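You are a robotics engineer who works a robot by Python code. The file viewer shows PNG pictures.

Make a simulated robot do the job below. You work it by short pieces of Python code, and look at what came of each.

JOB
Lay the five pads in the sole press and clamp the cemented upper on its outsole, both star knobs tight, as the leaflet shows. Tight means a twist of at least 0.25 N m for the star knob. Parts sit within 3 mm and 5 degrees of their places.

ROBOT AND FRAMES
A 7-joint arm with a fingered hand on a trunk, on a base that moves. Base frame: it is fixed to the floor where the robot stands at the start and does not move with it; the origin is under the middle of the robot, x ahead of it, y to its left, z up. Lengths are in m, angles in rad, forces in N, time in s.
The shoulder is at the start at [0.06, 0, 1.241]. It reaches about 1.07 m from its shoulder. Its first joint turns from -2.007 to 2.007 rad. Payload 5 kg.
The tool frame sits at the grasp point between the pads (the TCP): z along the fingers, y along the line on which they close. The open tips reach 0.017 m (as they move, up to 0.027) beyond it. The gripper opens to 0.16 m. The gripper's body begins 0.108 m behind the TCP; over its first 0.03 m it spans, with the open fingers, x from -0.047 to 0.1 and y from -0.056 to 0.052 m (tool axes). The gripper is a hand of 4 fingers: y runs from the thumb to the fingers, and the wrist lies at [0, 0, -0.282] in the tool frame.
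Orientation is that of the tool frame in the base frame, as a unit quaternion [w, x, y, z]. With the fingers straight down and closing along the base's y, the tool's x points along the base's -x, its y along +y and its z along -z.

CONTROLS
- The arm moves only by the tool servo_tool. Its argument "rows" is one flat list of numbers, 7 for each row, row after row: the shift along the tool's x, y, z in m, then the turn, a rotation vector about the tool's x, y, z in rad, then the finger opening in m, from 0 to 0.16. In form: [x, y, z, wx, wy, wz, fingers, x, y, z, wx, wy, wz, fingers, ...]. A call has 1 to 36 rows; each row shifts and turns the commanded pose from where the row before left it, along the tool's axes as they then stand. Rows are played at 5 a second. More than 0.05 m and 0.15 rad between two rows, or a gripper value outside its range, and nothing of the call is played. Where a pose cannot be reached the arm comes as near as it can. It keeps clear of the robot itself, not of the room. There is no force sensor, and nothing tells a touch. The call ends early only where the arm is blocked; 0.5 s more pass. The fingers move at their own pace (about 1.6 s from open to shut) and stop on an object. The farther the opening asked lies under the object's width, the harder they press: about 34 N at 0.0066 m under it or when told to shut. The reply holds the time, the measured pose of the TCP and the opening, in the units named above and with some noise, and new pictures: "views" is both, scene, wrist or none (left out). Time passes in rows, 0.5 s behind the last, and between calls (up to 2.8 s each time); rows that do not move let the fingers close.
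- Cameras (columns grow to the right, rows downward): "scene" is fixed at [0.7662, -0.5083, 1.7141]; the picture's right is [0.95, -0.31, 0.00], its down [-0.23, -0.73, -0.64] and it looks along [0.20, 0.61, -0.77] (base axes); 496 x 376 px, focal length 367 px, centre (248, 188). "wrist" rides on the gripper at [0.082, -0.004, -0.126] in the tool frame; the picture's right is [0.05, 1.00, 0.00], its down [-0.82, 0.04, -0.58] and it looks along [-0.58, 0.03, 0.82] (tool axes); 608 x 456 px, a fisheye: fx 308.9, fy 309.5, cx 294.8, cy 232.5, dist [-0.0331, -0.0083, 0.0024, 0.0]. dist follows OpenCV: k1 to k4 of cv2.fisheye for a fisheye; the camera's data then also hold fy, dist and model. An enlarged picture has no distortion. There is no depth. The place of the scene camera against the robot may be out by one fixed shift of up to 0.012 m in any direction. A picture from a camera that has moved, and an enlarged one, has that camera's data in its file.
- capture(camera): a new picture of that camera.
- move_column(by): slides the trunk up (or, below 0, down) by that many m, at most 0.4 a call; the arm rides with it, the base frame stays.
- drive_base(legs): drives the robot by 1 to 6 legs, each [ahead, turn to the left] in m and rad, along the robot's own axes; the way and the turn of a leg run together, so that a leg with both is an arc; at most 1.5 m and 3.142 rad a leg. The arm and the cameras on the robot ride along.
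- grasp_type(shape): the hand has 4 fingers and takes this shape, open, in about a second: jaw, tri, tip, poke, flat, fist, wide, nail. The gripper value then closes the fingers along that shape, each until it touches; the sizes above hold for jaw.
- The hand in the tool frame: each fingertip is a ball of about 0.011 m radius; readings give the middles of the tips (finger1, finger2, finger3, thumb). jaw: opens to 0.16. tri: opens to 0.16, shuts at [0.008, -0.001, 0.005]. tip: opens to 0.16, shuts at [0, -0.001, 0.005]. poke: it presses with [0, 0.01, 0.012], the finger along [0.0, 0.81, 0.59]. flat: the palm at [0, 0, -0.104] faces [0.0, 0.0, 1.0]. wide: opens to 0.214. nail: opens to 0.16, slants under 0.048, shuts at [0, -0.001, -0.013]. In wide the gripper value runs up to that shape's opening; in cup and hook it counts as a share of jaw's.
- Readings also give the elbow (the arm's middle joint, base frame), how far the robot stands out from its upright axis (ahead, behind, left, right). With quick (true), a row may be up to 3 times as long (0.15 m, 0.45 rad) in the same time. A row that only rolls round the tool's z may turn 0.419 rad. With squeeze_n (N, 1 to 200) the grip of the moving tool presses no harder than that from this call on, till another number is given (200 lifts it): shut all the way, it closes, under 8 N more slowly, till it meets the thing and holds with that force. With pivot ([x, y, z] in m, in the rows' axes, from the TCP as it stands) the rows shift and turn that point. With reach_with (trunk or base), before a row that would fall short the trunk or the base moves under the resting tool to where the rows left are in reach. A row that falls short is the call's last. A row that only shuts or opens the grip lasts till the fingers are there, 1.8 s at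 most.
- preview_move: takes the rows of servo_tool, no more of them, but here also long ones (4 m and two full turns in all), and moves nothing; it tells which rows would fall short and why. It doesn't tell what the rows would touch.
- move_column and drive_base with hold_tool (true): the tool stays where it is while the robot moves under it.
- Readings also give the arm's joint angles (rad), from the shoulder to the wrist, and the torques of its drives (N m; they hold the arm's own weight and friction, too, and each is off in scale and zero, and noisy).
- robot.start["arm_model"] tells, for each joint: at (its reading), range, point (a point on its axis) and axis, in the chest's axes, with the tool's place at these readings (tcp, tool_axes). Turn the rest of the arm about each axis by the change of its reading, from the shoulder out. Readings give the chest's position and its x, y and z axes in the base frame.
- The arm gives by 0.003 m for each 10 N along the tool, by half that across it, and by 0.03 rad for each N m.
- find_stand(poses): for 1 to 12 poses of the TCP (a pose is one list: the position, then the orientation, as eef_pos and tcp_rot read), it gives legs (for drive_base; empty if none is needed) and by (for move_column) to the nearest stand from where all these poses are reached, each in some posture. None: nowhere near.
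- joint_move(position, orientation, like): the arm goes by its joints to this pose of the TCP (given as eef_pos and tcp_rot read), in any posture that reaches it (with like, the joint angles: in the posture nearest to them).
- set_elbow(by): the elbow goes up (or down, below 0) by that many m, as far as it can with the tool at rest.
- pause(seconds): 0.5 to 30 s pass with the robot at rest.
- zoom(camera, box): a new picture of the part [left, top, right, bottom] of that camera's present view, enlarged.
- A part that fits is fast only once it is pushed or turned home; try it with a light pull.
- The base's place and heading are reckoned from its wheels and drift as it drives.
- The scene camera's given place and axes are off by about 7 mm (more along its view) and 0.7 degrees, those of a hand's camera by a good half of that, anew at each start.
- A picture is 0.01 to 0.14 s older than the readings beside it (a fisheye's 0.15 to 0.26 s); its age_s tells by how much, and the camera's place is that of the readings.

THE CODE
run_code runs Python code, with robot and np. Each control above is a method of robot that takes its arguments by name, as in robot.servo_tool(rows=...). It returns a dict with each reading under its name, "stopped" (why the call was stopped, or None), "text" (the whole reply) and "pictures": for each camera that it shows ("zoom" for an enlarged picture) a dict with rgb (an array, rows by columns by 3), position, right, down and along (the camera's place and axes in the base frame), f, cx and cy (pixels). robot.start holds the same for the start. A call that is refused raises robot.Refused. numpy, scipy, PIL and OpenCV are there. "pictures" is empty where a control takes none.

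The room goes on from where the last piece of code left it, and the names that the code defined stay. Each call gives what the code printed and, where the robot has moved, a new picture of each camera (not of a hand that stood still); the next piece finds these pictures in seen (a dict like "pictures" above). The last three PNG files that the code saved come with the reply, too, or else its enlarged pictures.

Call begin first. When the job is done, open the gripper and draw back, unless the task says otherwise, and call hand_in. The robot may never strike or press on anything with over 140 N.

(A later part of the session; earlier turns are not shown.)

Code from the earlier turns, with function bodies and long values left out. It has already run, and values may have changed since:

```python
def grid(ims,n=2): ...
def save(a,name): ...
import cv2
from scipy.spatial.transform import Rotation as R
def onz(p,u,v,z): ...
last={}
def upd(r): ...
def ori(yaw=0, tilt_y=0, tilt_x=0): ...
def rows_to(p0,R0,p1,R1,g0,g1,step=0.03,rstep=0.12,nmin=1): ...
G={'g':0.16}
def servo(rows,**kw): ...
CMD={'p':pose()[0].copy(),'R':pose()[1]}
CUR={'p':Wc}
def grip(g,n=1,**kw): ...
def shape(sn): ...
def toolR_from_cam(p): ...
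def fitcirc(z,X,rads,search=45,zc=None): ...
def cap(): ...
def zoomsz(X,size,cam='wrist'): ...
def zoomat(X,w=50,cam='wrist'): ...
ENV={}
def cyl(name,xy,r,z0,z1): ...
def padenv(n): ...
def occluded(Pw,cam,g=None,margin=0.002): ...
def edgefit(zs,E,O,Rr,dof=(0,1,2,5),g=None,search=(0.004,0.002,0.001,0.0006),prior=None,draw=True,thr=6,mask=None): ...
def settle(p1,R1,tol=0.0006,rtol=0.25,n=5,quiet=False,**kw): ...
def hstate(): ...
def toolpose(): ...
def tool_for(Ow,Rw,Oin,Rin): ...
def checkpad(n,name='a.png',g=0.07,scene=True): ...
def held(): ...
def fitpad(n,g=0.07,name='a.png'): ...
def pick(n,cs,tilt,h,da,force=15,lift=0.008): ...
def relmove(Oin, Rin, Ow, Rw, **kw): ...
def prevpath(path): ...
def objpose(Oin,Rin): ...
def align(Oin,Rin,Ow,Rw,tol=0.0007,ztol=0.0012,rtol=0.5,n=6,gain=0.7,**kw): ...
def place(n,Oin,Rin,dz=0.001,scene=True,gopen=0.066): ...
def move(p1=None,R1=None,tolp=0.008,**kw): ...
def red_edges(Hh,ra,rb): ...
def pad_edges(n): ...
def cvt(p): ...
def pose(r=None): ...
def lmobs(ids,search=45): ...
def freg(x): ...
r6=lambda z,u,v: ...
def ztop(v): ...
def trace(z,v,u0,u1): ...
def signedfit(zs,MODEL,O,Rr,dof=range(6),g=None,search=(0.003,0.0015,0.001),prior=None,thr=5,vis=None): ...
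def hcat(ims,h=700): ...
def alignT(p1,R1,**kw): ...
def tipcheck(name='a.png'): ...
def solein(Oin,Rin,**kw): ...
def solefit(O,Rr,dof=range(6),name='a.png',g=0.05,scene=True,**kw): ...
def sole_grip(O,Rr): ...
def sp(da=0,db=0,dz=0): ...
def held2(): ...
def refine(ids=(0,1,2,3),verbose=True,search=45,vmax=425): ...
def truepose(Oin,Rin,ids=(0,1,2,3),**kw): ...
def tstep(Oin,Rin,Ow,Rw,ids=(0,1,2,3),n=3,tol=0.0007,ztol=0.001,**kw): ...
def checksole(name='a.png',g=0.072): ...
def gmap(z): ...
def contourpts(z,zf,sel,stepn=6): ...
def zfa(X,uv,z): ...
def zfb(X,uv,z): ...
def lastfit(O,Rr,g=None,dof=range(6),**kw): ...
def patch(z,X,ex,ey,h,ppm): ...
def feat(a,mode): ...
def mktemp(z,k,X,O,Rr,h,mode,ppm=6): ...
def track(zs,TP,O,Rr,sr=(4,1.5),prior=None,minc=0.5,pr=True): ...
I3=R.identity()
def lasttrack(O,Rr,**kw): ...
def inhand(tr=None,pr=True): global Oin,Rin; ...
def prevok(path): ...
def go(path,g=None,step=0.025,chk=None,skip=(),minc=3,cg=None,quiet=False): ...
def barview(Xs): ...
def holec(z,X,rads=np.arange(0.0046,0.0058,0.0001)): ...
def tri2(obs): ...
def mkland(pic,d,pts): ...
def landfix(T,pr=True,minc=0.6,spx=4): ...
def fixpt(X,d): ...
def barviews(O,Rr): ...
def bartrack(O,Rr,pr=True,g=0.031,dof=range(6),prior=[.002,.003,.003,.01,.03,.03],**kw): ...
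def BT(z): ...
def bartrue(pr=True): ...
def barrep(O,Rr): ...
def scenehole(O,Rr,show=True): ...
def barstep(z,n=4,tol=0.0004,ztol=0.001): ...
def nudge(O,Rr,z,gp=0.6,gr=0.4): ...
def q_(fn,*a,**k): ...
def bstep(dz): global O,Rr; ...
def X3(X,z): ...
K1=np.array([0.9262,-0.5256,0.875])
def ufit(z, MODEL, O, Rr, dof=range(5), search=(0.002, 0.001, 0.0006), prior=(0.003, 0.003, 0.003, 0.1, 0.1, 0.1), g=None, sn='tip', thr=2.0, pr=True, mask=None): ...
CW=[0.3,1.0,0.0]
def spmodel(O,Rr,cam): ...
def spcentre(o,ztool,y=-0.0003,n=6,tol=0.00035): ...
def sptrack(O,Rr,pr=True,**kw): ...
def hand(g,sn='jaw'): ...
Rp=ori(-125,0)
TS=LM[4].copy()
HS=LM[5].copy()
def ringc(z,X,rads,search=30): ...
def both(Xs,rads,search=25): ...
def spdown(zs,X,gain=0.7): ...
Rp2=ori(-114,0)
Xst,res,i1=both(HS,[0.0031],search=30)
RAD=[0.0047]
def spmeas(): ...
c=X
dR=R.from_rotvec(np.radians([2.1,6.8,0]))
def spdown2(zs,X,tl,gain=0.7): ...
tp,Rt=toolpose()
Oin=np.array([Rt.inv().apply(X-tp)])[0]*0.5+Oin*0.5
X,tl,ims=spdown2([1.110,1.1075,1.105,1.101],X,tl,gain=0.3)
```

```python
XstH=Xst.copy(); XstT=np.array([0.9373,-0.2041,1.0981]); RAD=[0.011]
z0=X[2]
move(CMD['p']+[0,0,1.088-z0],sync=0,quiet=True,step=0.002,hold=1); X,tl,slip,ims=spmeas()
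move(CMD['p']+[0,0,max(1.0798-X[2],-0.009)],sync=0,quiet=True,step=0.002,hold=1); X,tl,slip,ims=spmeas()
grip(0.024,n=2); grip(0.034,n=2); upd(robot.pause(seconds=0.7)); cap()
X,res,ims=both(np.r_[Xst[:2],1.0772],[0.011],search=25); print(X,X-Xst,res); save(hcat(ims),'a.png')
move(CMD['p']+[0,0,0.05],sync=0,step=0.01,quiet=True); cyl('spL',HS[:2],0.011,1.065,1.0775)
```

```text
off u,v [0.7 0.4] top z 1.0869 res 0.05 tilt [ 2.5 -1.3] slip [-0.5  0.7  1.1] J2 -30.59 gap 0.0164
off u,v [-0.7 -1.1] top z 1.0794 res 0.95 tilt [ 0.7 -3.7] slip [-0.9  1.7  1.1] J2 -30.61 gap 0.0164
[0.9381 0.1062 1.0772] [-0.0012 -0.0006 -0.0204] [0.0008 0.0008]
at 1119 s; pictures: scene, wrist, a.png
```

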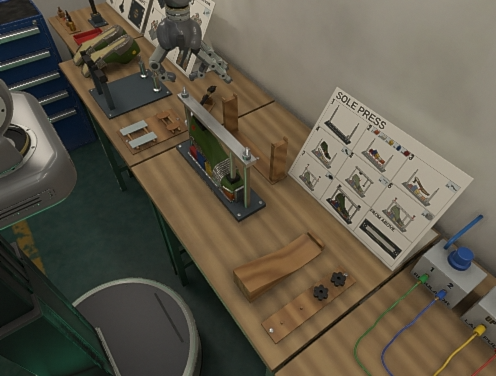

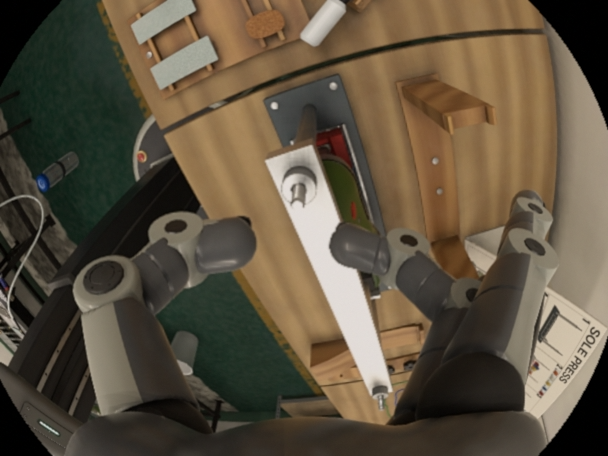

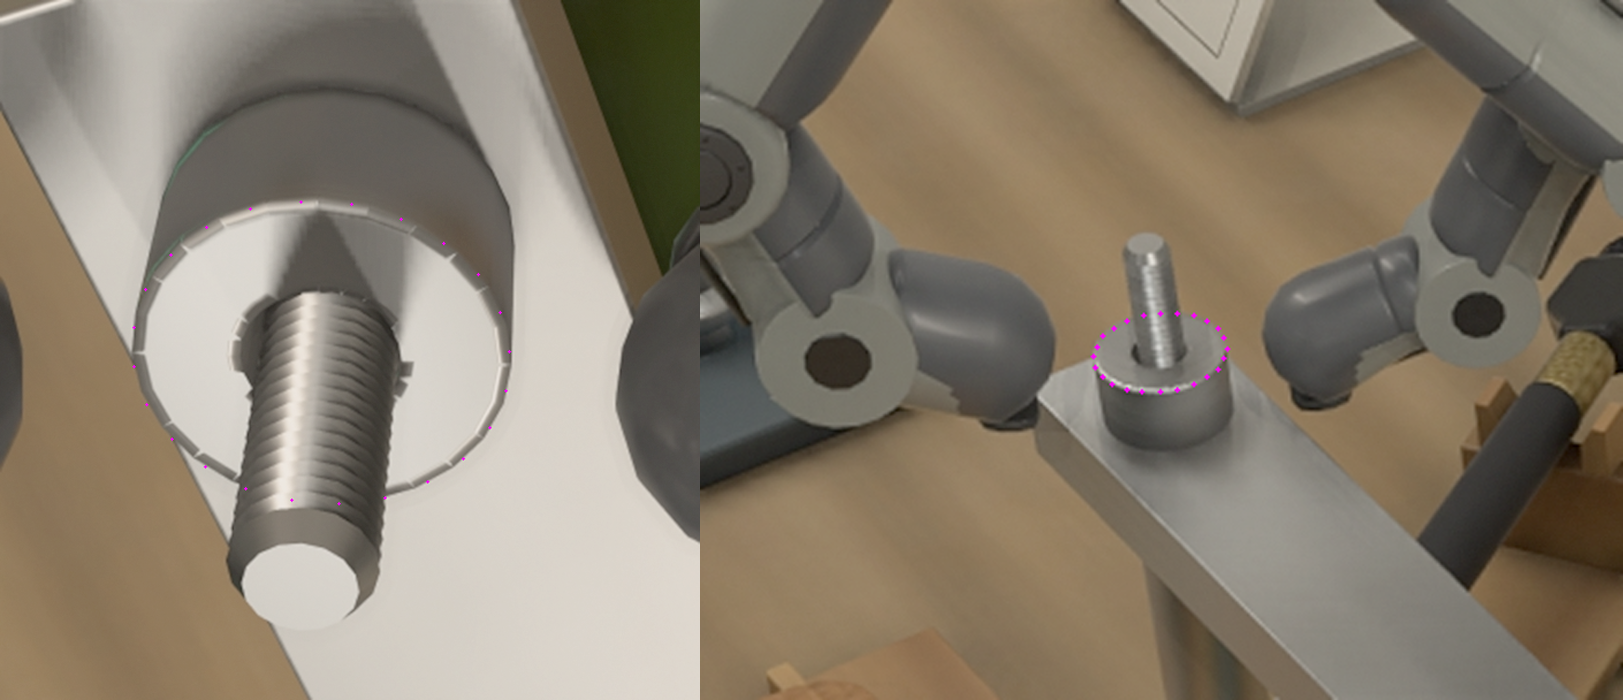

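```python
KR,Kr=0.013,0.006
def kmodel(O,Rr,cam,bottom=True,hole=True):
    c=Rr.inv().apply(cam-O); P=[];T=[]
    for k in range(6):
        a=k*np.pi/3; C=KR*np.array([np.cos(a),np.sin(a),0])
        for t in np.radians(np.arange(-84,85,12)):
            n=np.array([np.cos(a+t),np.sin(a+t),0]); tt=[-n[1],n[0],0]; p=C+Kr*n; v=c-p; fac=n[:2]@v[:2]/np.linalg.norm(v)
            if fac<0.0: P.append(C+(Kr-0.0001)*n+[0,0,-0.0006]); T.append(tt)
            elif bottom and fac>0.12:
                q=C+(Kr-0.0001)*n+[0,0,-0.0117]; vv=(c-q)/(c-q)[2]; S=q[None]+np.linspace(0.001,0.0117,6)[:,None]*vv[None]
                hid=any((np.linalg.norm(S[:,:2]-KR*np.array([np.cos(j*np.pi/3),np.sin(j*np.pi/3)]),axis=1)<Kr).any() for j in range(6) if j!=k)
                if not hid: P.append(q); T.append(tt)
    if hole:
        for t in np.linspace(0,2*np.pi,18,endpoint=False): P.append([0.0044*np.cos(t),0.0044*np.sin(t),-0.0003]); T.append([-np.sin(t),np.cos(t),0])
    return np.array(P),np.array(T)
def kfit(z,O,Rr,held=None,bottom=True,hole=True,**kw):
    global CW
    Rt=toolR_from_cam(CUR['p']); held=(G['g']<0.036) if held is None else held
    def mask(Pw):
        l=Rt.inv().apply(Pw-O); return np.ones(len(Pw),bool) if not held else ~((np.abs(l[:,1])>0.0125)&(np.abs(l[:,0]+0.5*l[:,2])<0.0135))
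    CW=[1,0.3,0]
    try: return ufit(z,kmodel(O,Rr,z['position'],bottom,hole),O,Rr,mask=mask,**kw)
    finally: CW=[0.3,1.0,0]
def kyaw(Rr): x=Rr.apply([1,0,0]); return np.degrees(np.arctan2(x[1],x[0]))
def ktrack(O,Rr,pr=True,dof=range(6),**kw):
    z=zoomsz(O-[0,0,0.004],0.052); o,r_,im=kfit(z,np.array(O,float),Rr,pr=pr,dof=dof,**kw)
    if pr: print('   knob yaw',round(kyaw(r_),1))
    return o,r_,[im]
def rz(d): return R.from_euler('z',d,degrees=True)
shape('tip'); grip(0.05,squeeze_n=200)
Rk=ori(-195,0)
go([(np.r_[HS[:2],1.17],Rp2),((0.92,-0.10,1.17),Rp2),((0.88,-0.35,1.17),ori(-150,0)),((0.926,-0.52,1.02),Rk),((0.9262,-0.5256,0.915),Rk)],g=0.05,quiet=True)
upd(robot.pause(seconds=0.6)); tp,Rt=toolpose()
o,r_,i1=ktrack(K1,rz(-195),dof=[0,1,5],search=(0.003,0.0015,0.0008),prior=(.004,.004,.004,.1,.1,.3))
o,r_,i2=ktrack(o,r_,dof=[0,1,2,5]); save(hcat(i1+i2),'a.png')
```

```text
[(21.3, 'thrL', 'f2tip'), (27.0, 'k1', 'f2tip'), (27.8, 'spL', 'f2tip'), (33.8, 'bar', 'f2tip')]
ufit [ 0.9272 -0.5258  0.875 ] axis tilt u,v deg [0. 0.] n 95 med 0.13 inl 0.58
   knob yaw 164.2
ufit [ 0.9284 -0.526   0.8773] axis tilt u,v deg [0. 0.] n 96 med 0.07 inl 0.93
   knob yaw 164.2
at 1134 s; pictures: scene, wrist, a.png
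```

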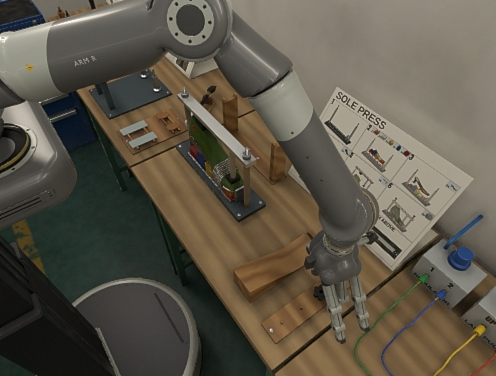

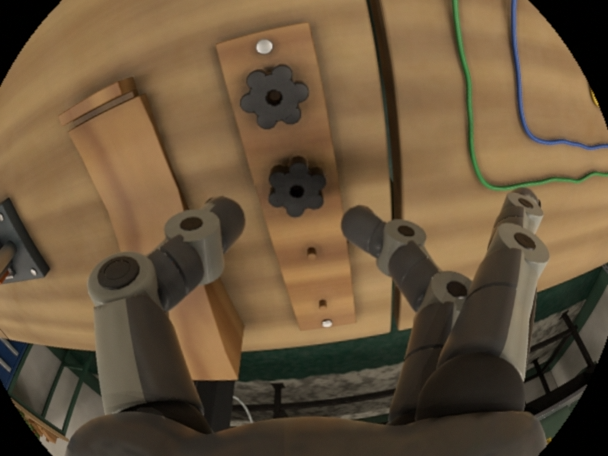

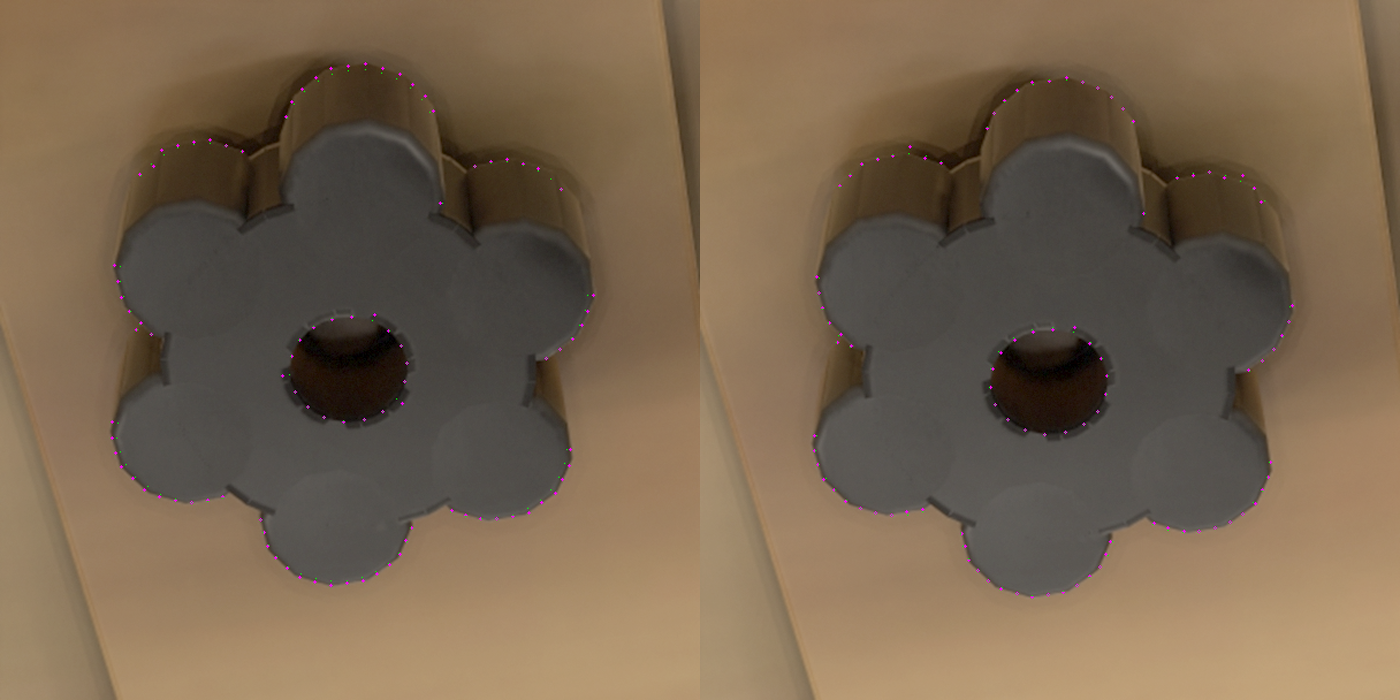

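```python
def kcentre(o,r_,ztool,y=-0.0005,n=5,tol=0.0005):
    for i in range(n):
        upd(robot.pause(seconds=0.5)); tp,Rt=toolpose(); o,r_,ims=ktrack(o,r_,dof=[0,1,2,5],pr=False); it=Rt.inv().apply(o-tp)
        e=it-np.array([0,y,ztool]); dy=(kyaw(r_)-kyaw(Rt)+30)%60-30
        print('in tool',(it*1000).round(1),'dyaw',round(dy,1),'J2',last['joint torques'][1])
        if (np.abs(e).max()<tol and abs(dy)<1) or i==n-1: break
        ew=Rt.apply(e); gn=1.0 if np.abs(e).max()>0.002 else 0.6
        move(CMD['p']+gn*ew,rz(dy)*CMD['R'],sync=0,quiet=True,step=0.004,hold=1)
    return o,r_
grip(0.042)
o,r_=kcentre(o,r_,0.022,n=2); o,r_=kcentre(o,r_,0.0002)
grip(0.0,squeeze_n=8); upd(robot.pause(seconds=1.5)); hstate(); grip(0.0,squeeze_n=14); upd(robot.pause(seconds=1.0)); hstate()
tp,Rt=toolpose(); o,r_,ims=ktrack(o,r_); Oin=Rt.inv().apply(o-tp); Rin=Rt.inv()*r_; print(Oin*1000)
allim=ims
for dz in (0.003,0.005,0.008):
    move(CMD['p']+[0,0,dz],sync=0,quiet=True,step=0.003,hold=1)
    o,r_,ims=inhand(ktrack); allim+=ims; print(Oin*1000,last['finger_gap'])
    if np.degrees(np.arccos(r_.apply([0,0,1])[2]))>8: print('tilting'); break
save(grid(allim+[allim[-1]]*(4-len(allim)),2),'a.png')
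```

```text
in tool [ 0.8  1.  37.8] dyaw -0.7 J2 -37.5
in tool [ 1.1 -1.3 21.9] dyaw -0.2 J2 -37.83
in tool [ 1.1 -1.3 21.8] dyaw -0.3 J2 -37.53
in tool [ 0.3 -0.8  0.3] dyaw -0.4 J2 -38.45
gap 0.0297 tips [[0.0306, 0.1006, 0.0033], [-0.0003, 0.0241, 0.0061], [-0.0302, 0.096, 0.0038], [0.0002, -0.0281, 0.0041]] tq [-0.16, -37.89, -8.19, -8.68, -0.13, -0.29, -0.15]
gap 0.0288 tips [[0.0303, 0.0956, 0.0047], [-0.0002, 0.0235, 0.0059], [-0.0295, 0.0943, 0.0049], [0.0006, -0.0268, 0.004]] tq [-0.22, -38.11, -7.65, -8.13, -0.07, -0.29, -0.16]
ufit [ 0.928  -0.5255  0.8776] axis tilt u,v deg [-0.8  0.2] n 69 med 0.08 inl 0.91
   knob yaw 165.0
[ 0.8781 -1.6431 -0.384 ]
ufit [ 0.928  -0.5261  0.8809] axis tilt u,v deg [-0.8  0.4] n 69 med 0.07 inl 0.9
   knob yaw 165.1
in-hand change mm [ 0.17  0.01 -0.28] deg [-0.25  0.01 -0.05]
[ 1.0501 -1.6285 -0.6619] 0.0288
ufit [ 0.9287 -0.5268  0.8852] axis tilt u,v deg [-1.   0.3] n 69 med 0.08 inl 0.88
   knob yaw 165.0
in-hand change mm [-0.09  0.03  0.16] deg [0.23 0.2  0.02]
[ 0.9615 -1.6029 -0.5047] 0.0288
ufit [ 0.9273 -0.5259  0.8926] axis tilt u,v deg [-0.8 -0.1] n 69 med 0.08 inl 0.96
   knob yaw 165.0
in-hand change mm [-0.46 -0.03  0.76] deg [ 0.39 -0.29 -0.02]
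[ 0.5012 -1.6286  0.2569] 0.0288
at 1147 s; pictures: scene, wrist, a.png
```

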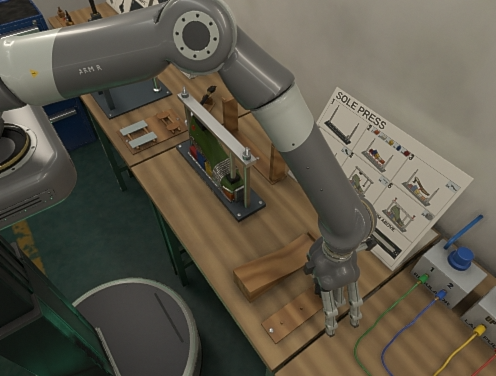

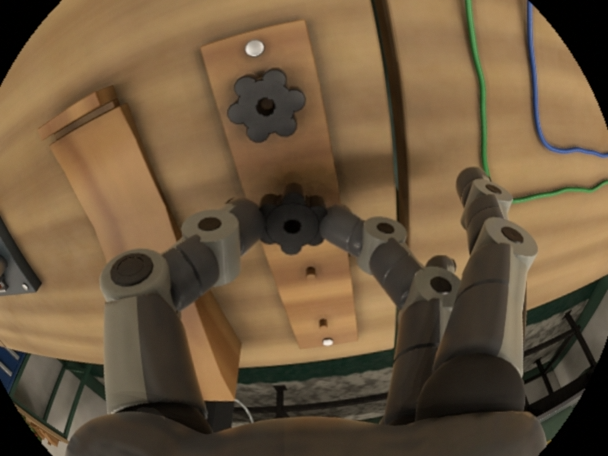

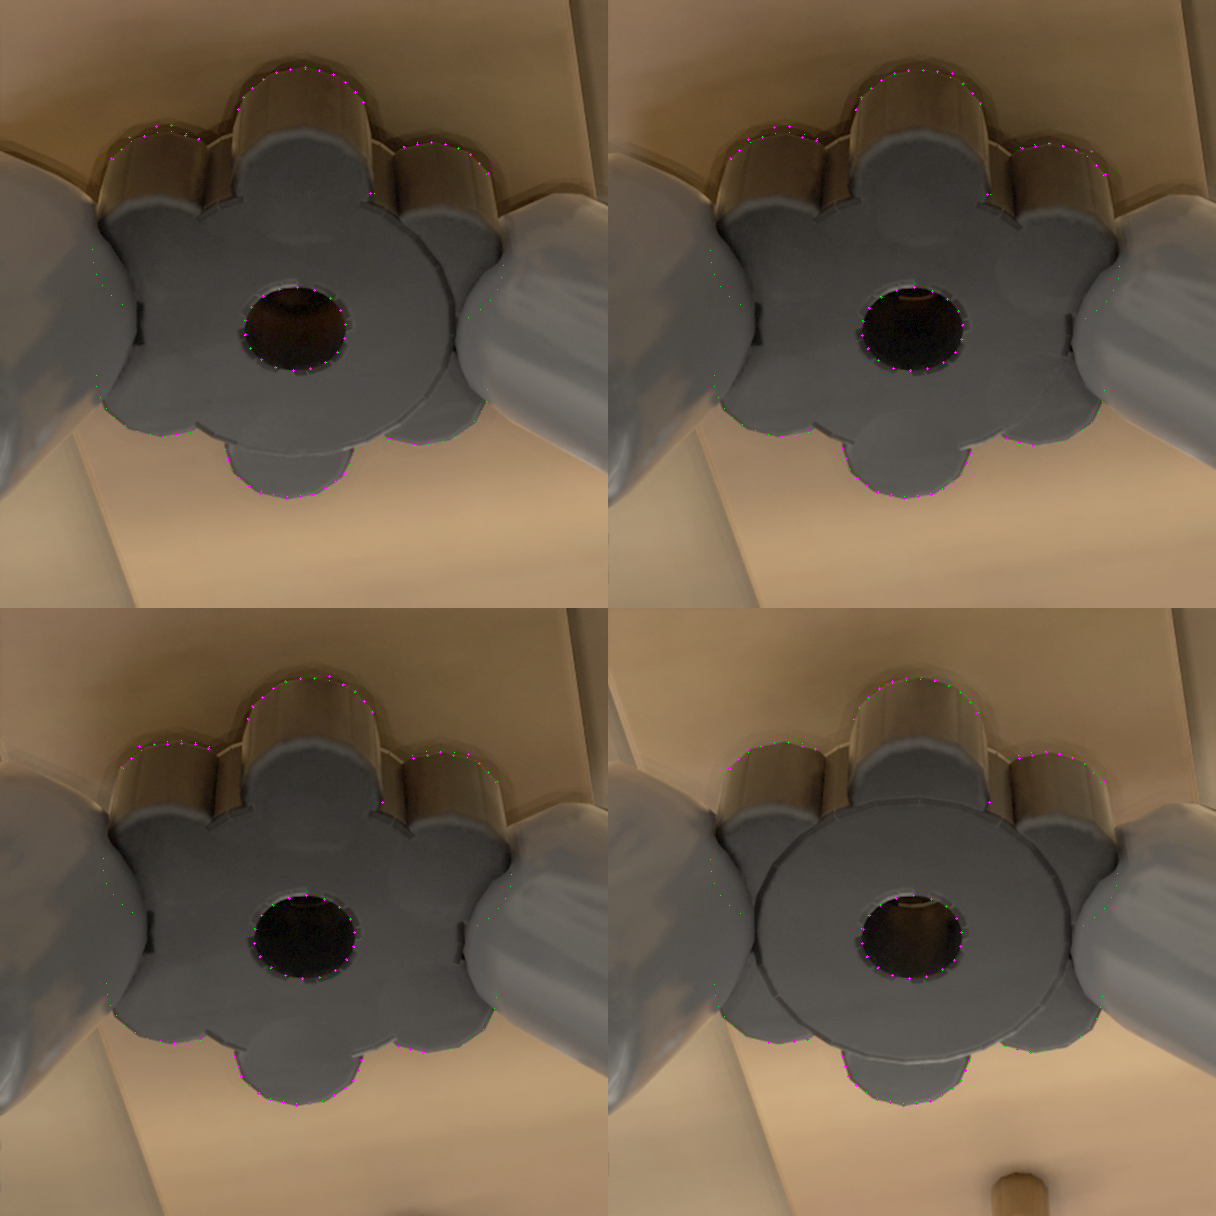

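```python
del ENV['k1']
move(CMD['p']+[0,0,0.04],sync=0,quiet=True,step=0.008)
go([((0.926,-0.50,1.02),Rk),((0.90,-0.35,1.17),ori(-160,0)),(np.r_[TS[:2],1.17],Rp),(np.r_[TS[:2],1.152],Rp)],cg=0.029,quiet=True,step=0.02)
o,r_,ims=inhand(ktrack); tp,Rt=toolpose()
Xst,res,i1=both(TS,[0.0031],search=25); print('stud',(Xst-TS)*1000,res*1000)
Xk,res,i2=both(o-[0,0,0.0003],[0.0044],search=20); print('knob',Xk,res*1000,'in tool',Rt.inv().apply(Xk+[0,0,0.0003]-tp)*1000,Oin*1000)
save(np.vstack([hcat(i1),hcat(i2)]),'a.png'); print(last['joint angles'],last["joints allow a turn about the tool's z of"])
```

```text
[(41.1, 'thrR', 'f2tip'), (53.8, 'k2', 'thtip'), (58.7, 'cradle2', 'thtip'), (59.0, 'spR', 'f2tip')]
ufit [ 0.9349 -0.2025  1.1509] axis tilt u,v deg [-0.5 -0.7] n 69 med 0.08 inl 0.87
   knob yaw -124.4
in-hand change mm [ 0.36  0.23 -0.07] deg [-0.34  0.08 -0.19]
stud [ 0.6535  0.5104 -1.1448] [0.2789 0.2789]
knob [ 0.9344 -0.2036  1.1488] [0.2071 0.2071] in tool [-0.3819 -1.1348  2.0248] [ 0.8612 -1.4023  0.1858]
[-0.072, 0.447, -0.335, 2.026, 0.009, 0.819, -0.012] [4.887, -3.665]
at 1157 s; pictures: scene, wrist, a.png
```

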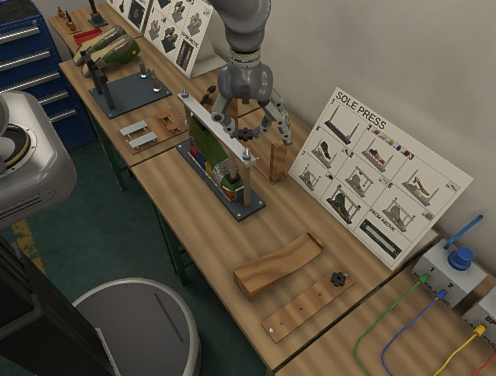

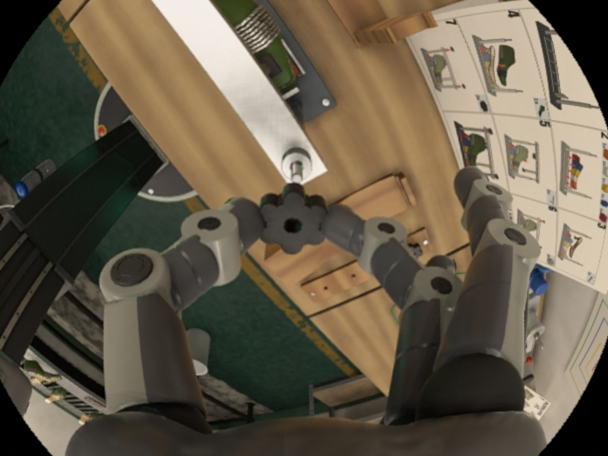

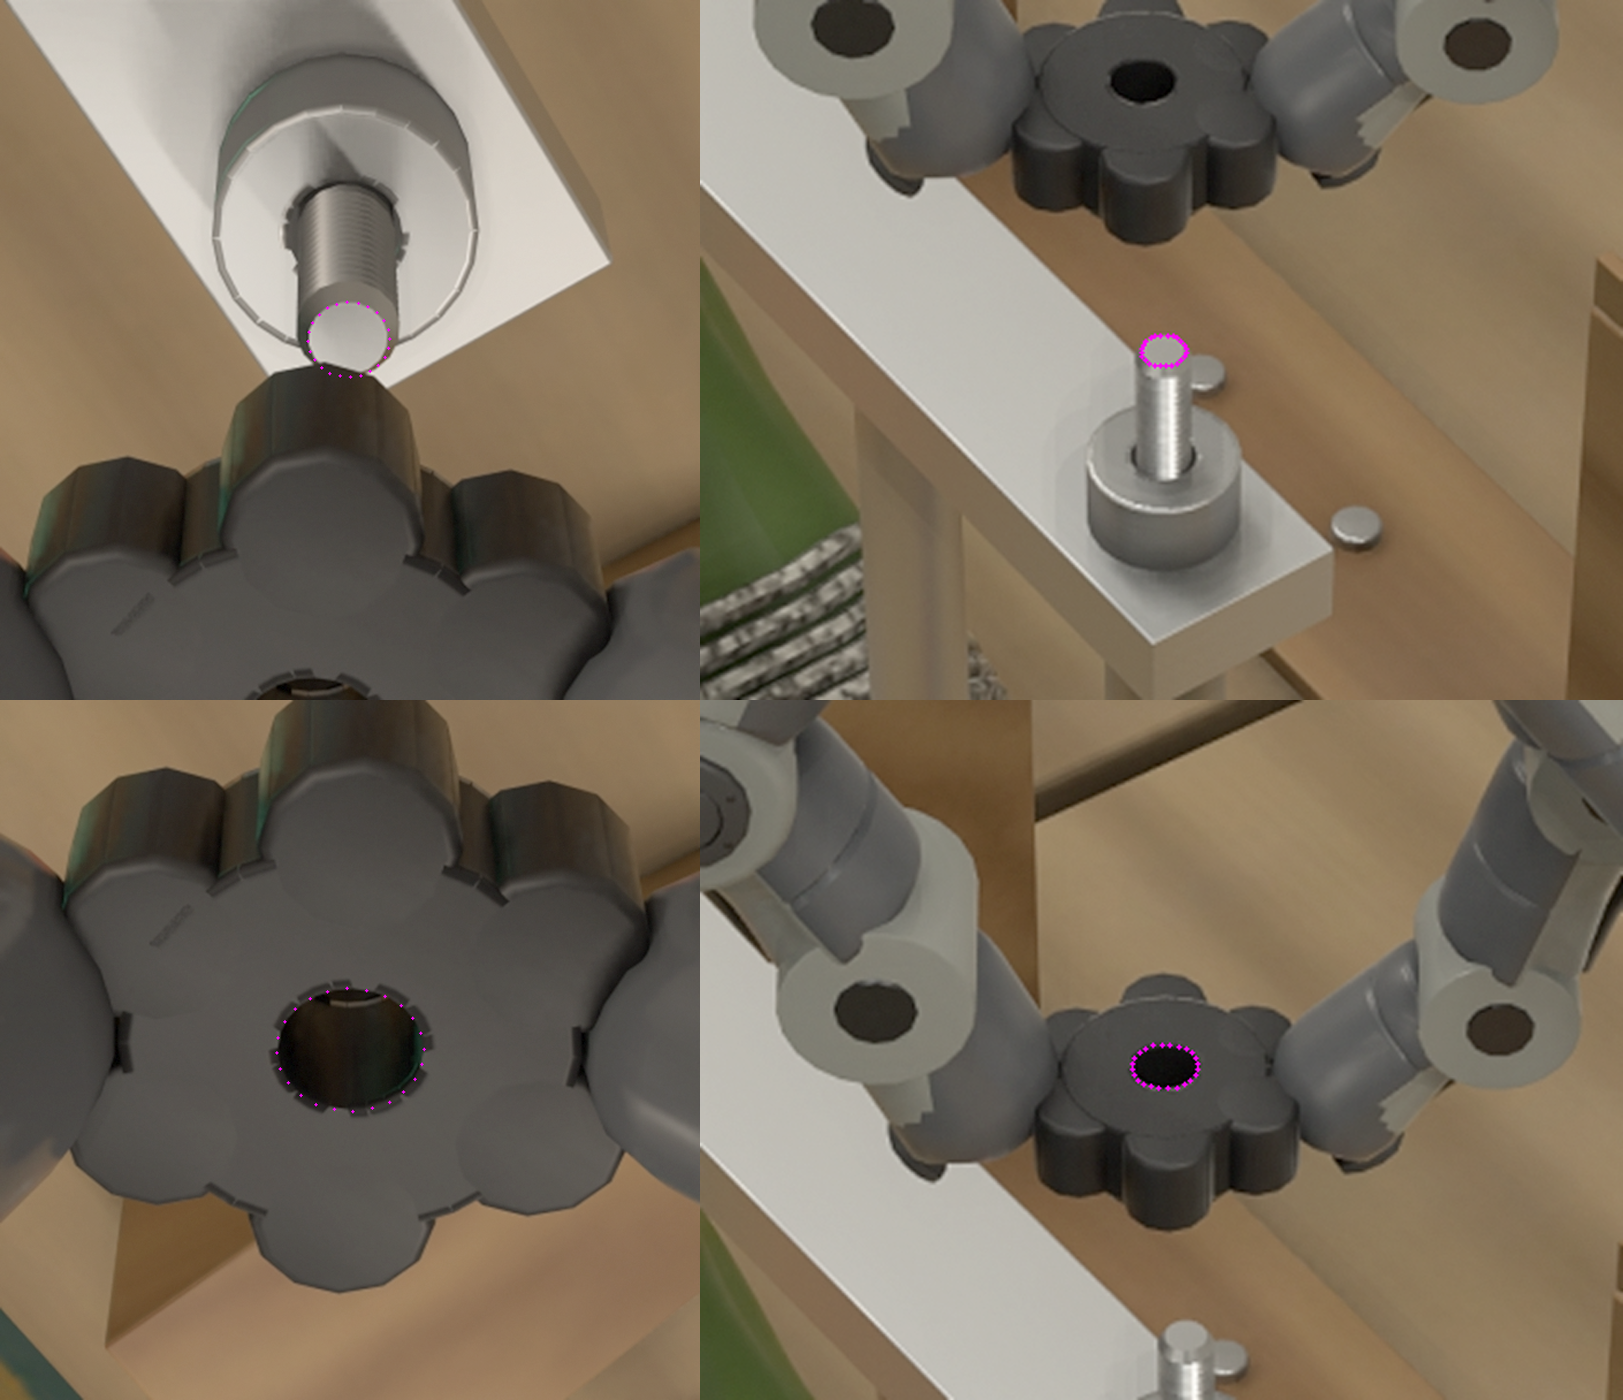

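```python
Pc=np.r_[TS[:2],1.156]
def yawto(y,P=None,rstep=0.14,**kw):
    # turn about the vertical in parts of at most 100 degrees
    global YAW
    P=CMD['p'].copy() if P is None else np.array(P,float); P0=CMD['p'].copy(); y0=YAW
    n=max(1,int(np.ceil(abs(y-y0)/100)))
    rows=[];pc,Rc=CMD['p'],CMD['R']
    for i in range(n):
        Rn=ori(y0+(y-y0)*(i+1)/n,0); pn=P0+(P-P0)*(i+1)/n; rows+=rows_to(pc,Rc,pn,Rn,G['g'],G['g'],0.01,rstep); pc,Rc=pn,Rn
    r=servo(rows,**kw); CMD['p'],CMD['R']=pc,Rc; YAW=y
    p,Rr=pose()
    if r['stopped'] or np.linalg.norm(p-pc)>0.008 or (Rr*Rc.inv()).magnitude()>0.06:
        print(r['text'][:300]); CMD['p'],CMD['R']=p,Rr; raise RuntimeError('short')
YAW=-125; DATA=[]; IM=[]
for y in (-65,-5,30,-30,-90,-150,-210,-270):
    yawto(y,Pc); upd(robot.pause(seconds=0.6)); tp,Rt=toolpose(); pe,Re=pose()
    zs=zoomsz(TS,0.03); b=fitcirc(zs,TS,[0.0031],search=45); S=onz(zs,*b[1],TS[2])
    K=tp+Rt.apply([0.0003,-0.0014,0.001]); zc=zoomat(K,40,'scene'); b2=fitcirc(zc,K,[0.0044],search=25); Ks=onz(zc,*b2[1],K[2])
    DATA.append((y,pe,Re,tp,Rt,S,Ks,b2[0])); IM.append(cv2.resize(zc['rgb'],(372,282)))
    print(y,'eef-cmd',((pe-Pc)*1000).round(1),'tp-eef',((tp-pe)*1000).round(1),'S-TS',((S-TS)[:2]*1000).round(1),int(b[0]),'K-S',((K-S)[:2]*1000).round(1),'Kscene-TS',((Ks-TS)[:2]*1000).round(1),int(b2[0]),'q',np.round(last['joint angles'],2),'t7',last['joint torques'][6])
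save(np.vstack([np.hstack(IM[:4]),np.hstack(IM[4:])]),'a.png')
```

```text
-65 eef-cmd [ 0.7 -1.  -1. ] tp-eef [0.2 3.1 0.8] S-TS [0.5 1. ] 693 K-S [-1.   0.8] Kscene-TS [-6.   2.2] 474 q [ 0.14  0.42 -0.09  2.02 -0.16  0.81 -0.91] t7 -0.15
-5 eef-cmd [0.5 0.2 0.3] tp-eef [-0.4  0.9 -0.4] S-TS [-0.8 -1.6] 344 K-S [0.5 1.4] Kscene-TS [6.9 3.6] 456 q [ 0.34  0.42  0.15  2.02 -0.3   0.81 -1.83] t7 -0.1
30 eef-cmd [-0.6  0.4 -0.6] tp-eef [-0.8  1.3 -0.5] S-TS [-0.6 -2.1] 423 K-S [-0.4  2.4] Kscene-TS [-1.  -0.1] 662 q [ 0.43  0.43  0.26  2.02 -0.38  0.82 -2.39] t7 -0.15
-30 eef-cmd [ 1.2 -0.4  0.1] tp-eef [ 0.1  1.8 -0.1] S-TS [-0.1  1.8] 354 K-S [ 0.4 -1.6] Kscene-TS [-1.3  6.9] 463 q [ 0.25  0.42  0.04  2.02 -0.23  0.81 -1.47] t7 -0.14
-90 eef-cmd [ 0.2 -0.2 -0.4] tp-eef [0.7 0.5 0.5] S-TS [0.5 0.2] 855 K-S [-1.   0.4] Kscene-TS [-2.2 -2.2] 688 q [ 0.05  0.43 -0.19  2.02 -0.09  0.82 -0.55] t7 -0.19
-150 eef-cmd [ 0.8  0.3 -0.4] tp-eef [ 0.2 -1.  -0.9] S-TS [0.7 0.2] 752 K-S [-0.1  0.4] Kscene-TS [-0.3 -0.1] 684 q [-0.15  0.46 -0.43  2.01  0.06  0.84  0.36] t7 -0.16
-210 eef-cmd [0.7 0.7 1.2] tp-eef [-2.  -0.1 -1.8] S-TS [ 0.3 -0.5] 507 K-S [-0.6  2.1] Kscene-TS [2.7 6.8] 443 q [-0.38  0.52 -0.71  2.02  0.25  0.9   1.23] t7 -0.14
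-270 eef-cmd [-0.5 -0.1 -0.6] tp-eef [-1.1 -0.  -0.6] S-TS [ 0.1 -0.7] 851 K-S [-0.3  0.3] Kscene-TS [-0.4 -1.1] 715 q [-0.58  0.65 -0.98  2.02  0.45  1.01  2.05] t7 -0.16
at 1177 s; pictures: scene, wrist, a.png
```

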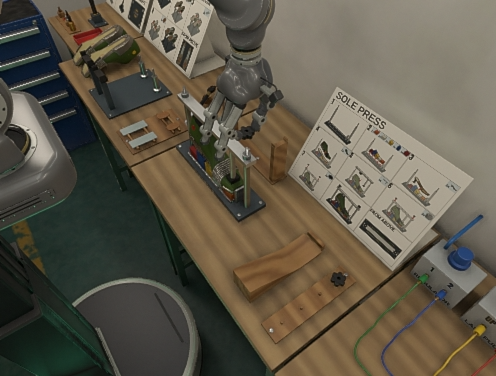

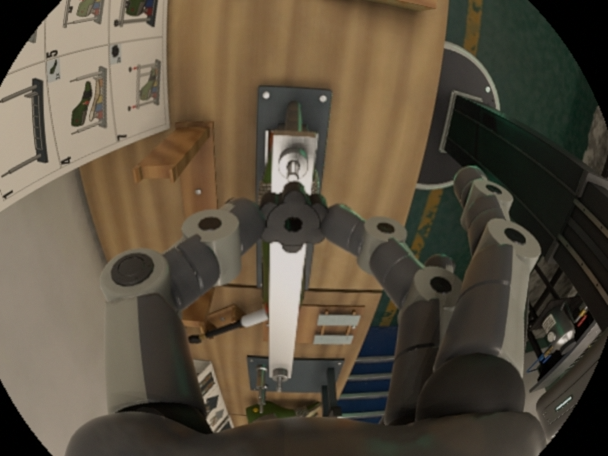

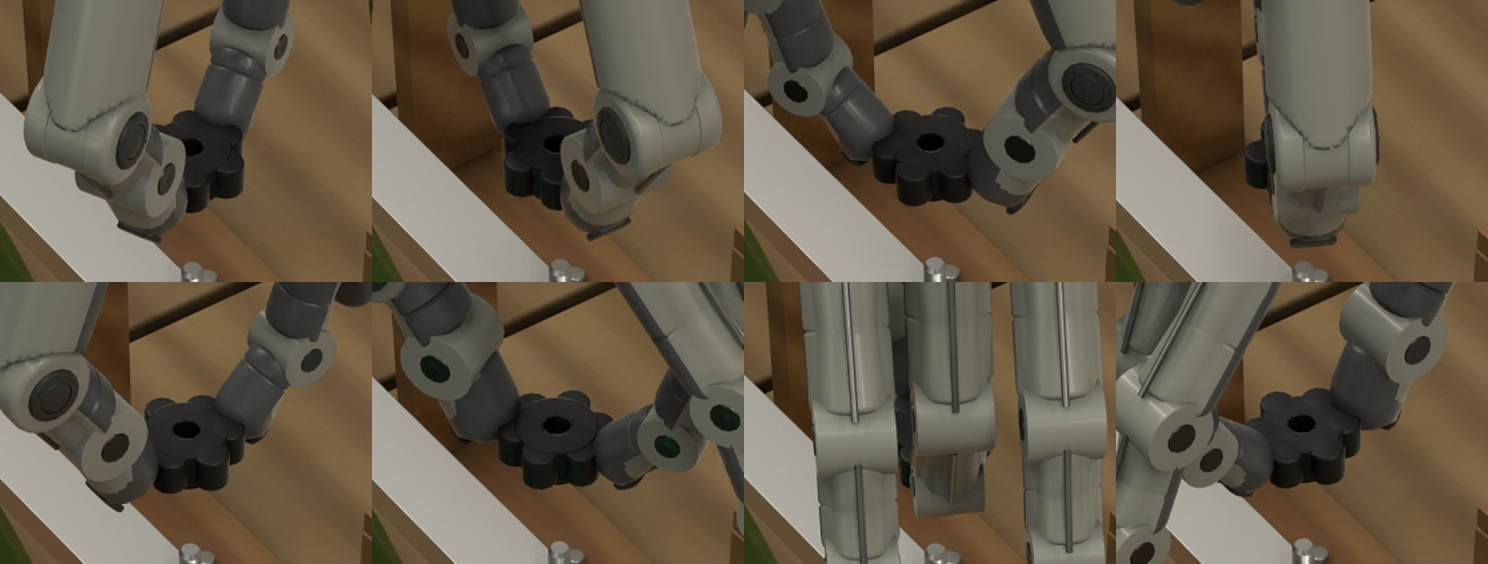

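```python
yawto(-125,Pc); move(np.r_[TS[:2],1.15],sync=0,quiet=True); upd(robot.pause(seconds=0.6)); cap()
Xst,res,i1=both(TS,[0.0031],search=25); print('stud',(Xst-TS)*1000,res*1000)
Oin=np.array([0.0002,-0.0014,0.0012])
def kmeas(pr=True):
    upd(robot.pause(seconds=0.5)); tp,Rt=toolpose(); g_=tp+Rt.apply(Oin)
    X,res,ims=both(g_-[0,0,0.0003],[0.0044],search=25); X=X+[0,0,0.0003]
    o,r_,_=ktrack(X,rz(YAW),pr=False,prior=(.001,.001,.001,.1,.1,.1)); tl=np.degrees(r_.apply([0,0,1])[:2]); it=Rt.inv().apply(X-tp)
    if pr: print('off u,v',((X-Xst)[:2]*1000).round(1),'top z',X[2].round(4),'res',(res[0]*1000).round(2),'tilt',tl.round(1),'in tool',(it*1000).round(1),'cmd z',CMD['p'][2].round(4),'J2,J4',last['joint torques'][1],last['joint torques'][3],'gap',last['finger_gap'])
    return X,tl,it,ims
X,tl,it,ims=kmeas()
for z in (1.128,1.122,1.119,1.118):
    e=X-np.r_[Xst[:2],z]; move(CMD['p']-e*[0.6,0.6,1],sync=0,quiet=True,step=0.004,hold=1); X,tl,it,ims=kmeas()
save(hcat(ims),'a.png'); print(CMD['p']-TS)
```

```text
stud [ 0.3241  0.0205 -0.5701] [0.2621 0.2621]
off u,v [-0.2  0.9] top z 1.1479 res 0.13 tilt [-0.1 -0.7] in tool [-0.1 -1.   2.9] cmd z 1.15 J2,J4 -25.02 -9.83 gap 0.0271
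off u,v [-0.2  1.2] top z 1.1265 res 0.52 tilt [-0.  -0.7] in tool [ 0.  -0.7  2.7] cmd z 1.1301 J2,J4 -26.43 -9.89 gap 0.0271
off u,v [-0.2 -1.2] top z 1.1233 res 0.11 tilt [-0.4 -0.4] in tool [ 0.2 -1.3  2.5] cmd z 1.1256 J2,J4 -25.7 -9.72 gap 0.0271
off u,v [-0.9 -0.2] top z 1.1182 res 0.05 tilt [-0.3 -0.4] in tool [ 1.  -1.2  1.3] cmd z 1.1213 J2,J4 -26.31 -9.55 gap 0.0271
off u,v [0.2 0.9] top z 1.1175 res 0.01 tilt [-0.  -0.5] in tool [ 0.  -1.2  2.7] cmd z 1.1212 J2,J4 -26.86 -9.32 gap 0.0271
[ 0.0009 -0.0004  0.0227]
at 1189 s; pictures: scene, wrist, a.png
```

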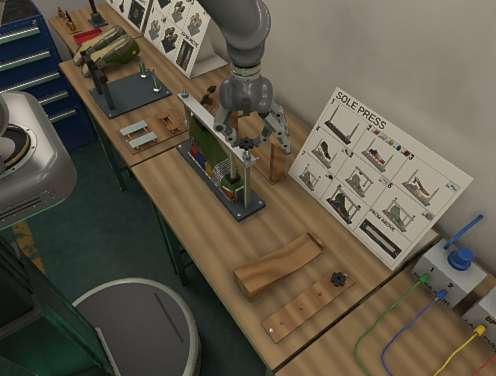

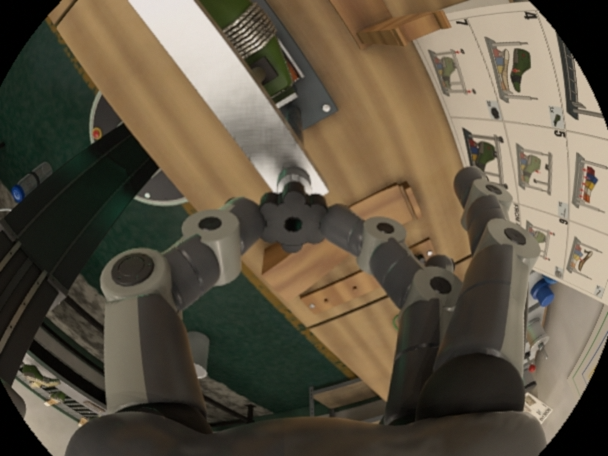

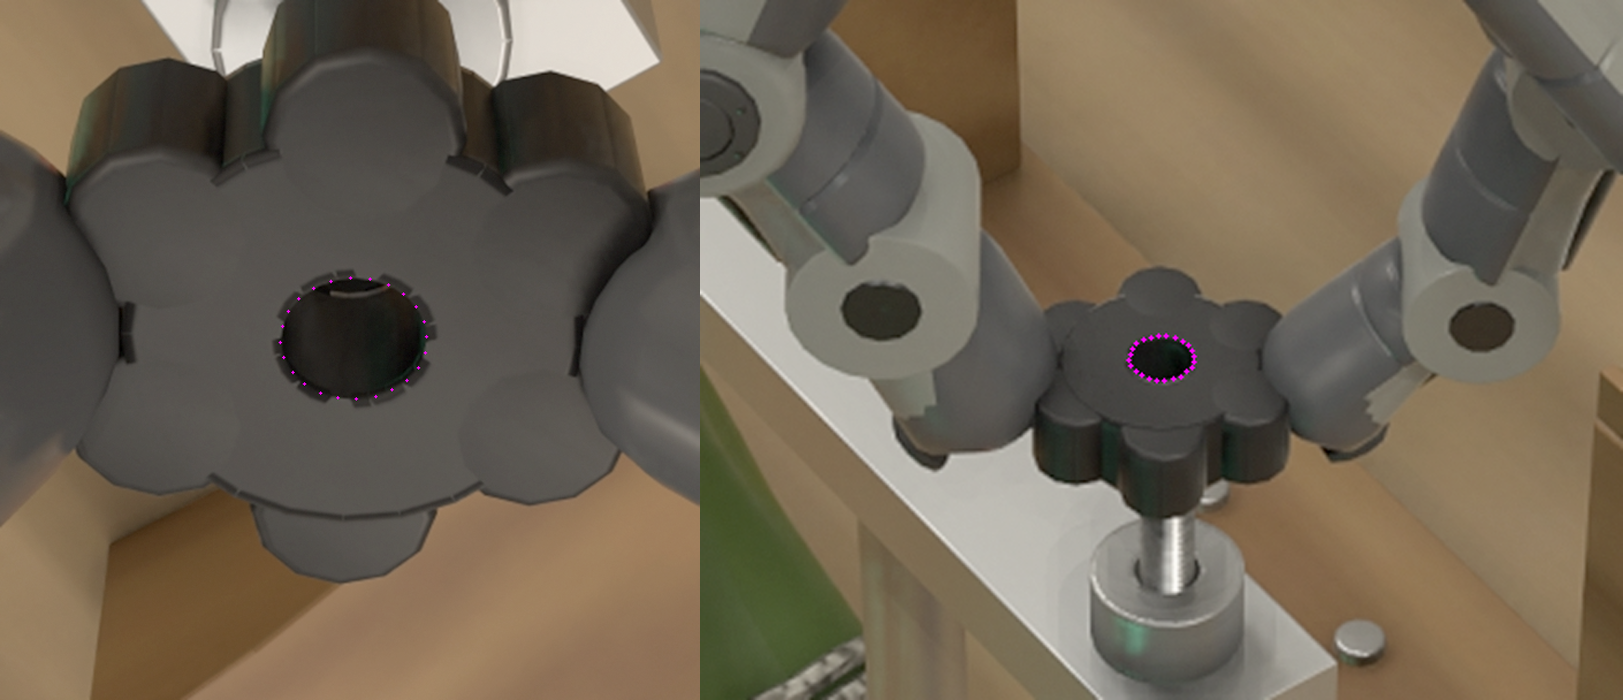

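```python
Oin=np.array([0.0002,-0.0012,0.0024]); zprev=X[2]
for i in range(7):
    e=X-Xst; move(CMD['p']-np.r_[e[:2]*0.35,0.0015],sync=0,quiet=True,step=0.002,hold=1); X,tl,it,ims=kmeas()
    if it[2]<0.0003 or np.linalg.norm(tl)>4 or last['joint torques'][1]>-24.0: print('contact'); break
save(hcat(ims),'a.png'); print(CMD['p']-TS)
```

```text
off u,v [-0.6  0.6] top z 1.1169 res 0.52 tilt [-0.5 -0.4] in tool [ 0.5 -0.7  2. ] cmd z 1.1197 J2,J4 -26.04 -9.39 gap 0.0271
off u,v [0.1 1.3] top z 1.114 res 0.49 tilt [-0.5 -0.4] in tool [-0.2 -0.7  3.1] cmd z 1.1182 J2,J4 -25.77 -9.02 gap 0.0271
off u,v [0.8 0.6] top z 1.113 res 0.39 tilt [-0.4 -0.5] in tool [ 0.5 -0.8  2. ] cmd z 1.1167 J2,J4 -26.36 -9.7 gap 0.0271
off u,v [-0.5 -1.8] top z 1.1137 res 0.14 tilt [-0.1 -1.3] in tool [ 0.6 -1.1  1.8] cmd z 1.1152 J2,J4 -26.59 -9.47 gap 0.0271
off u,v [ 0.1 -1. ] top z 1.1108 res 0.13 tilt [-0.1 -0.9] in tool [ 0.3 -1.1  2.2] cmd z 1.1137 J2,J4 -26.54 -9.23 gap 0.0271
off u,v [0.5 0.3] top z 1.1093 res 0.06 tilt [ 0.5 -1.1] in tool [ 0.6 -0.7  1.8] cmd z 1.1122 J2,J4 -26.69 -9.64 gap 0.0273
off u,v [ 0.5 -0.2] top z 1.1074 res 0.16 tilt [ 0.5 -1.1] in tool [-0.2 -0.6  3.1] cmd z 1.1107 J2,J4 -26.92 -9.39 gap 0.0273
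[ 0.0007 -0.0008  0.0122]
at 1196 s; pictures: scene, wrist, a.png
```

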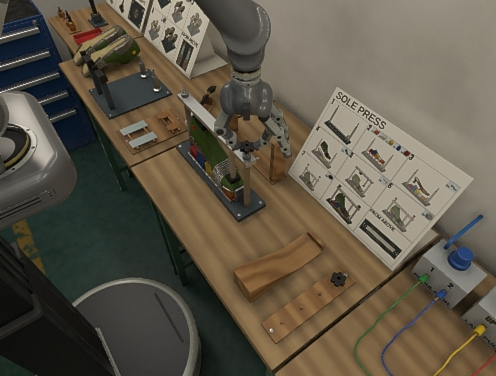

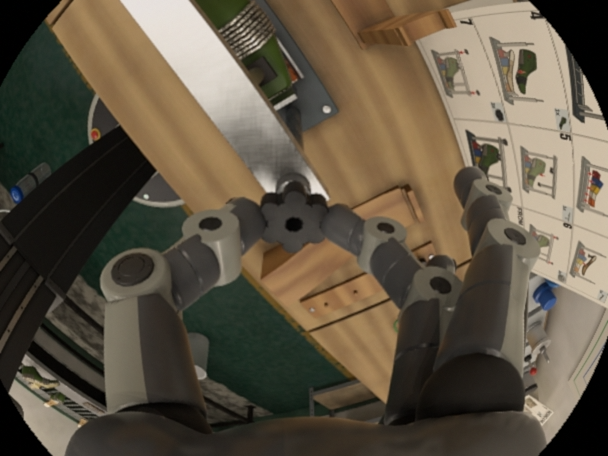

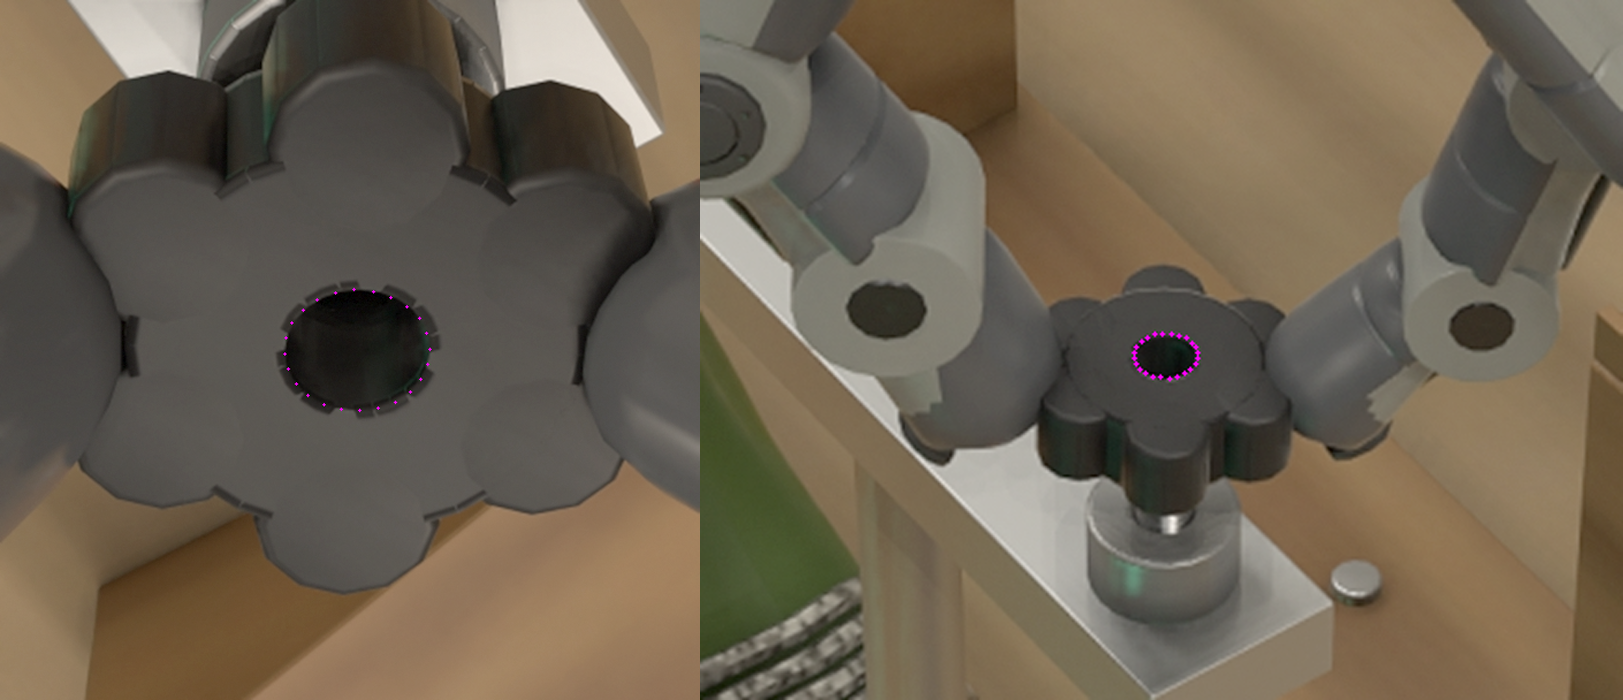

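```python
for i in range(7):
    e=X-Xst; move(CMD['p']-np.r_[e[:2]*0.3,0.0015],sync=0,quiet=True,step=0.002,hold=1); X,tl,it,ims=kmeas()
    if it[2]<0.0003 or np.linalg.norm(tl)>4 or last['joint torques'][1]>-24.8: print('contact'); break
save(hcat(ims),'a.png'); print(CMD['p']-TS)
```

```text
off u,v [ 0.5 -1. ] top z 1.1063 res 0.2 tilt [-0.4 -0.7] in tool [ 0.4 -1.   2.2] cmd z 1.1092 J2,J4 -26.25 -9.3 gap 0.0273
off u,v [1.2 0. ] top z 1.1039 res 0.06 tilt [ 0.3 -0.4] in tool [ 0.7 -0.9  1.8] cmd z 1.1077 J2,J4 -26.84 -9.39 gap 0.0273
off u,v [ 0.6 -0.2] top z 1.1022 res 0.13 tilt [ 0.4 -1.7] in tool [-0.  -0.6  2.9] cmd z 1.1062 J2,J4 -26.14 -8.86 gap 0.0273
off u,v [ 0.6 -0.1] top z 1.1021 res 0.0 tilt [ 0.7 -1.5] in tool [-0.  -0.7  2.9] cmd z 1.1047 J2,J4 -26.53 -9.17 gap 0.0273
off u,v [0.5 0.3] top z 1.0994 res 0.09 tilt [-3.  -0.6] in tool [ 0.3 -1.4  1.8] cmd z 1.1032 J2,J4 -26.49 -9.72 gap 0.0278
off u,v [-0.   0.1] top z 1.0999 res 0.13 tilt [-3.2 -0.6] in tool [ 0.  -1.1  1.5] cmd z 1.1017 J2,J4 -25.01 -7.78 gap 0.0277
off u,v [ 0.  -0.1] top z 1.0998 res 0.16 tilt [-3.3 -0.5] in tool [-0.2 -1.1  1.3] cmd z 1.1002 J2,J4 -23.72 -7.88 gap 0.0279
contact
[-0.0004 -0.0005  0.0017]
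at 1204 s; pictures: scene, wrist, a.png
```

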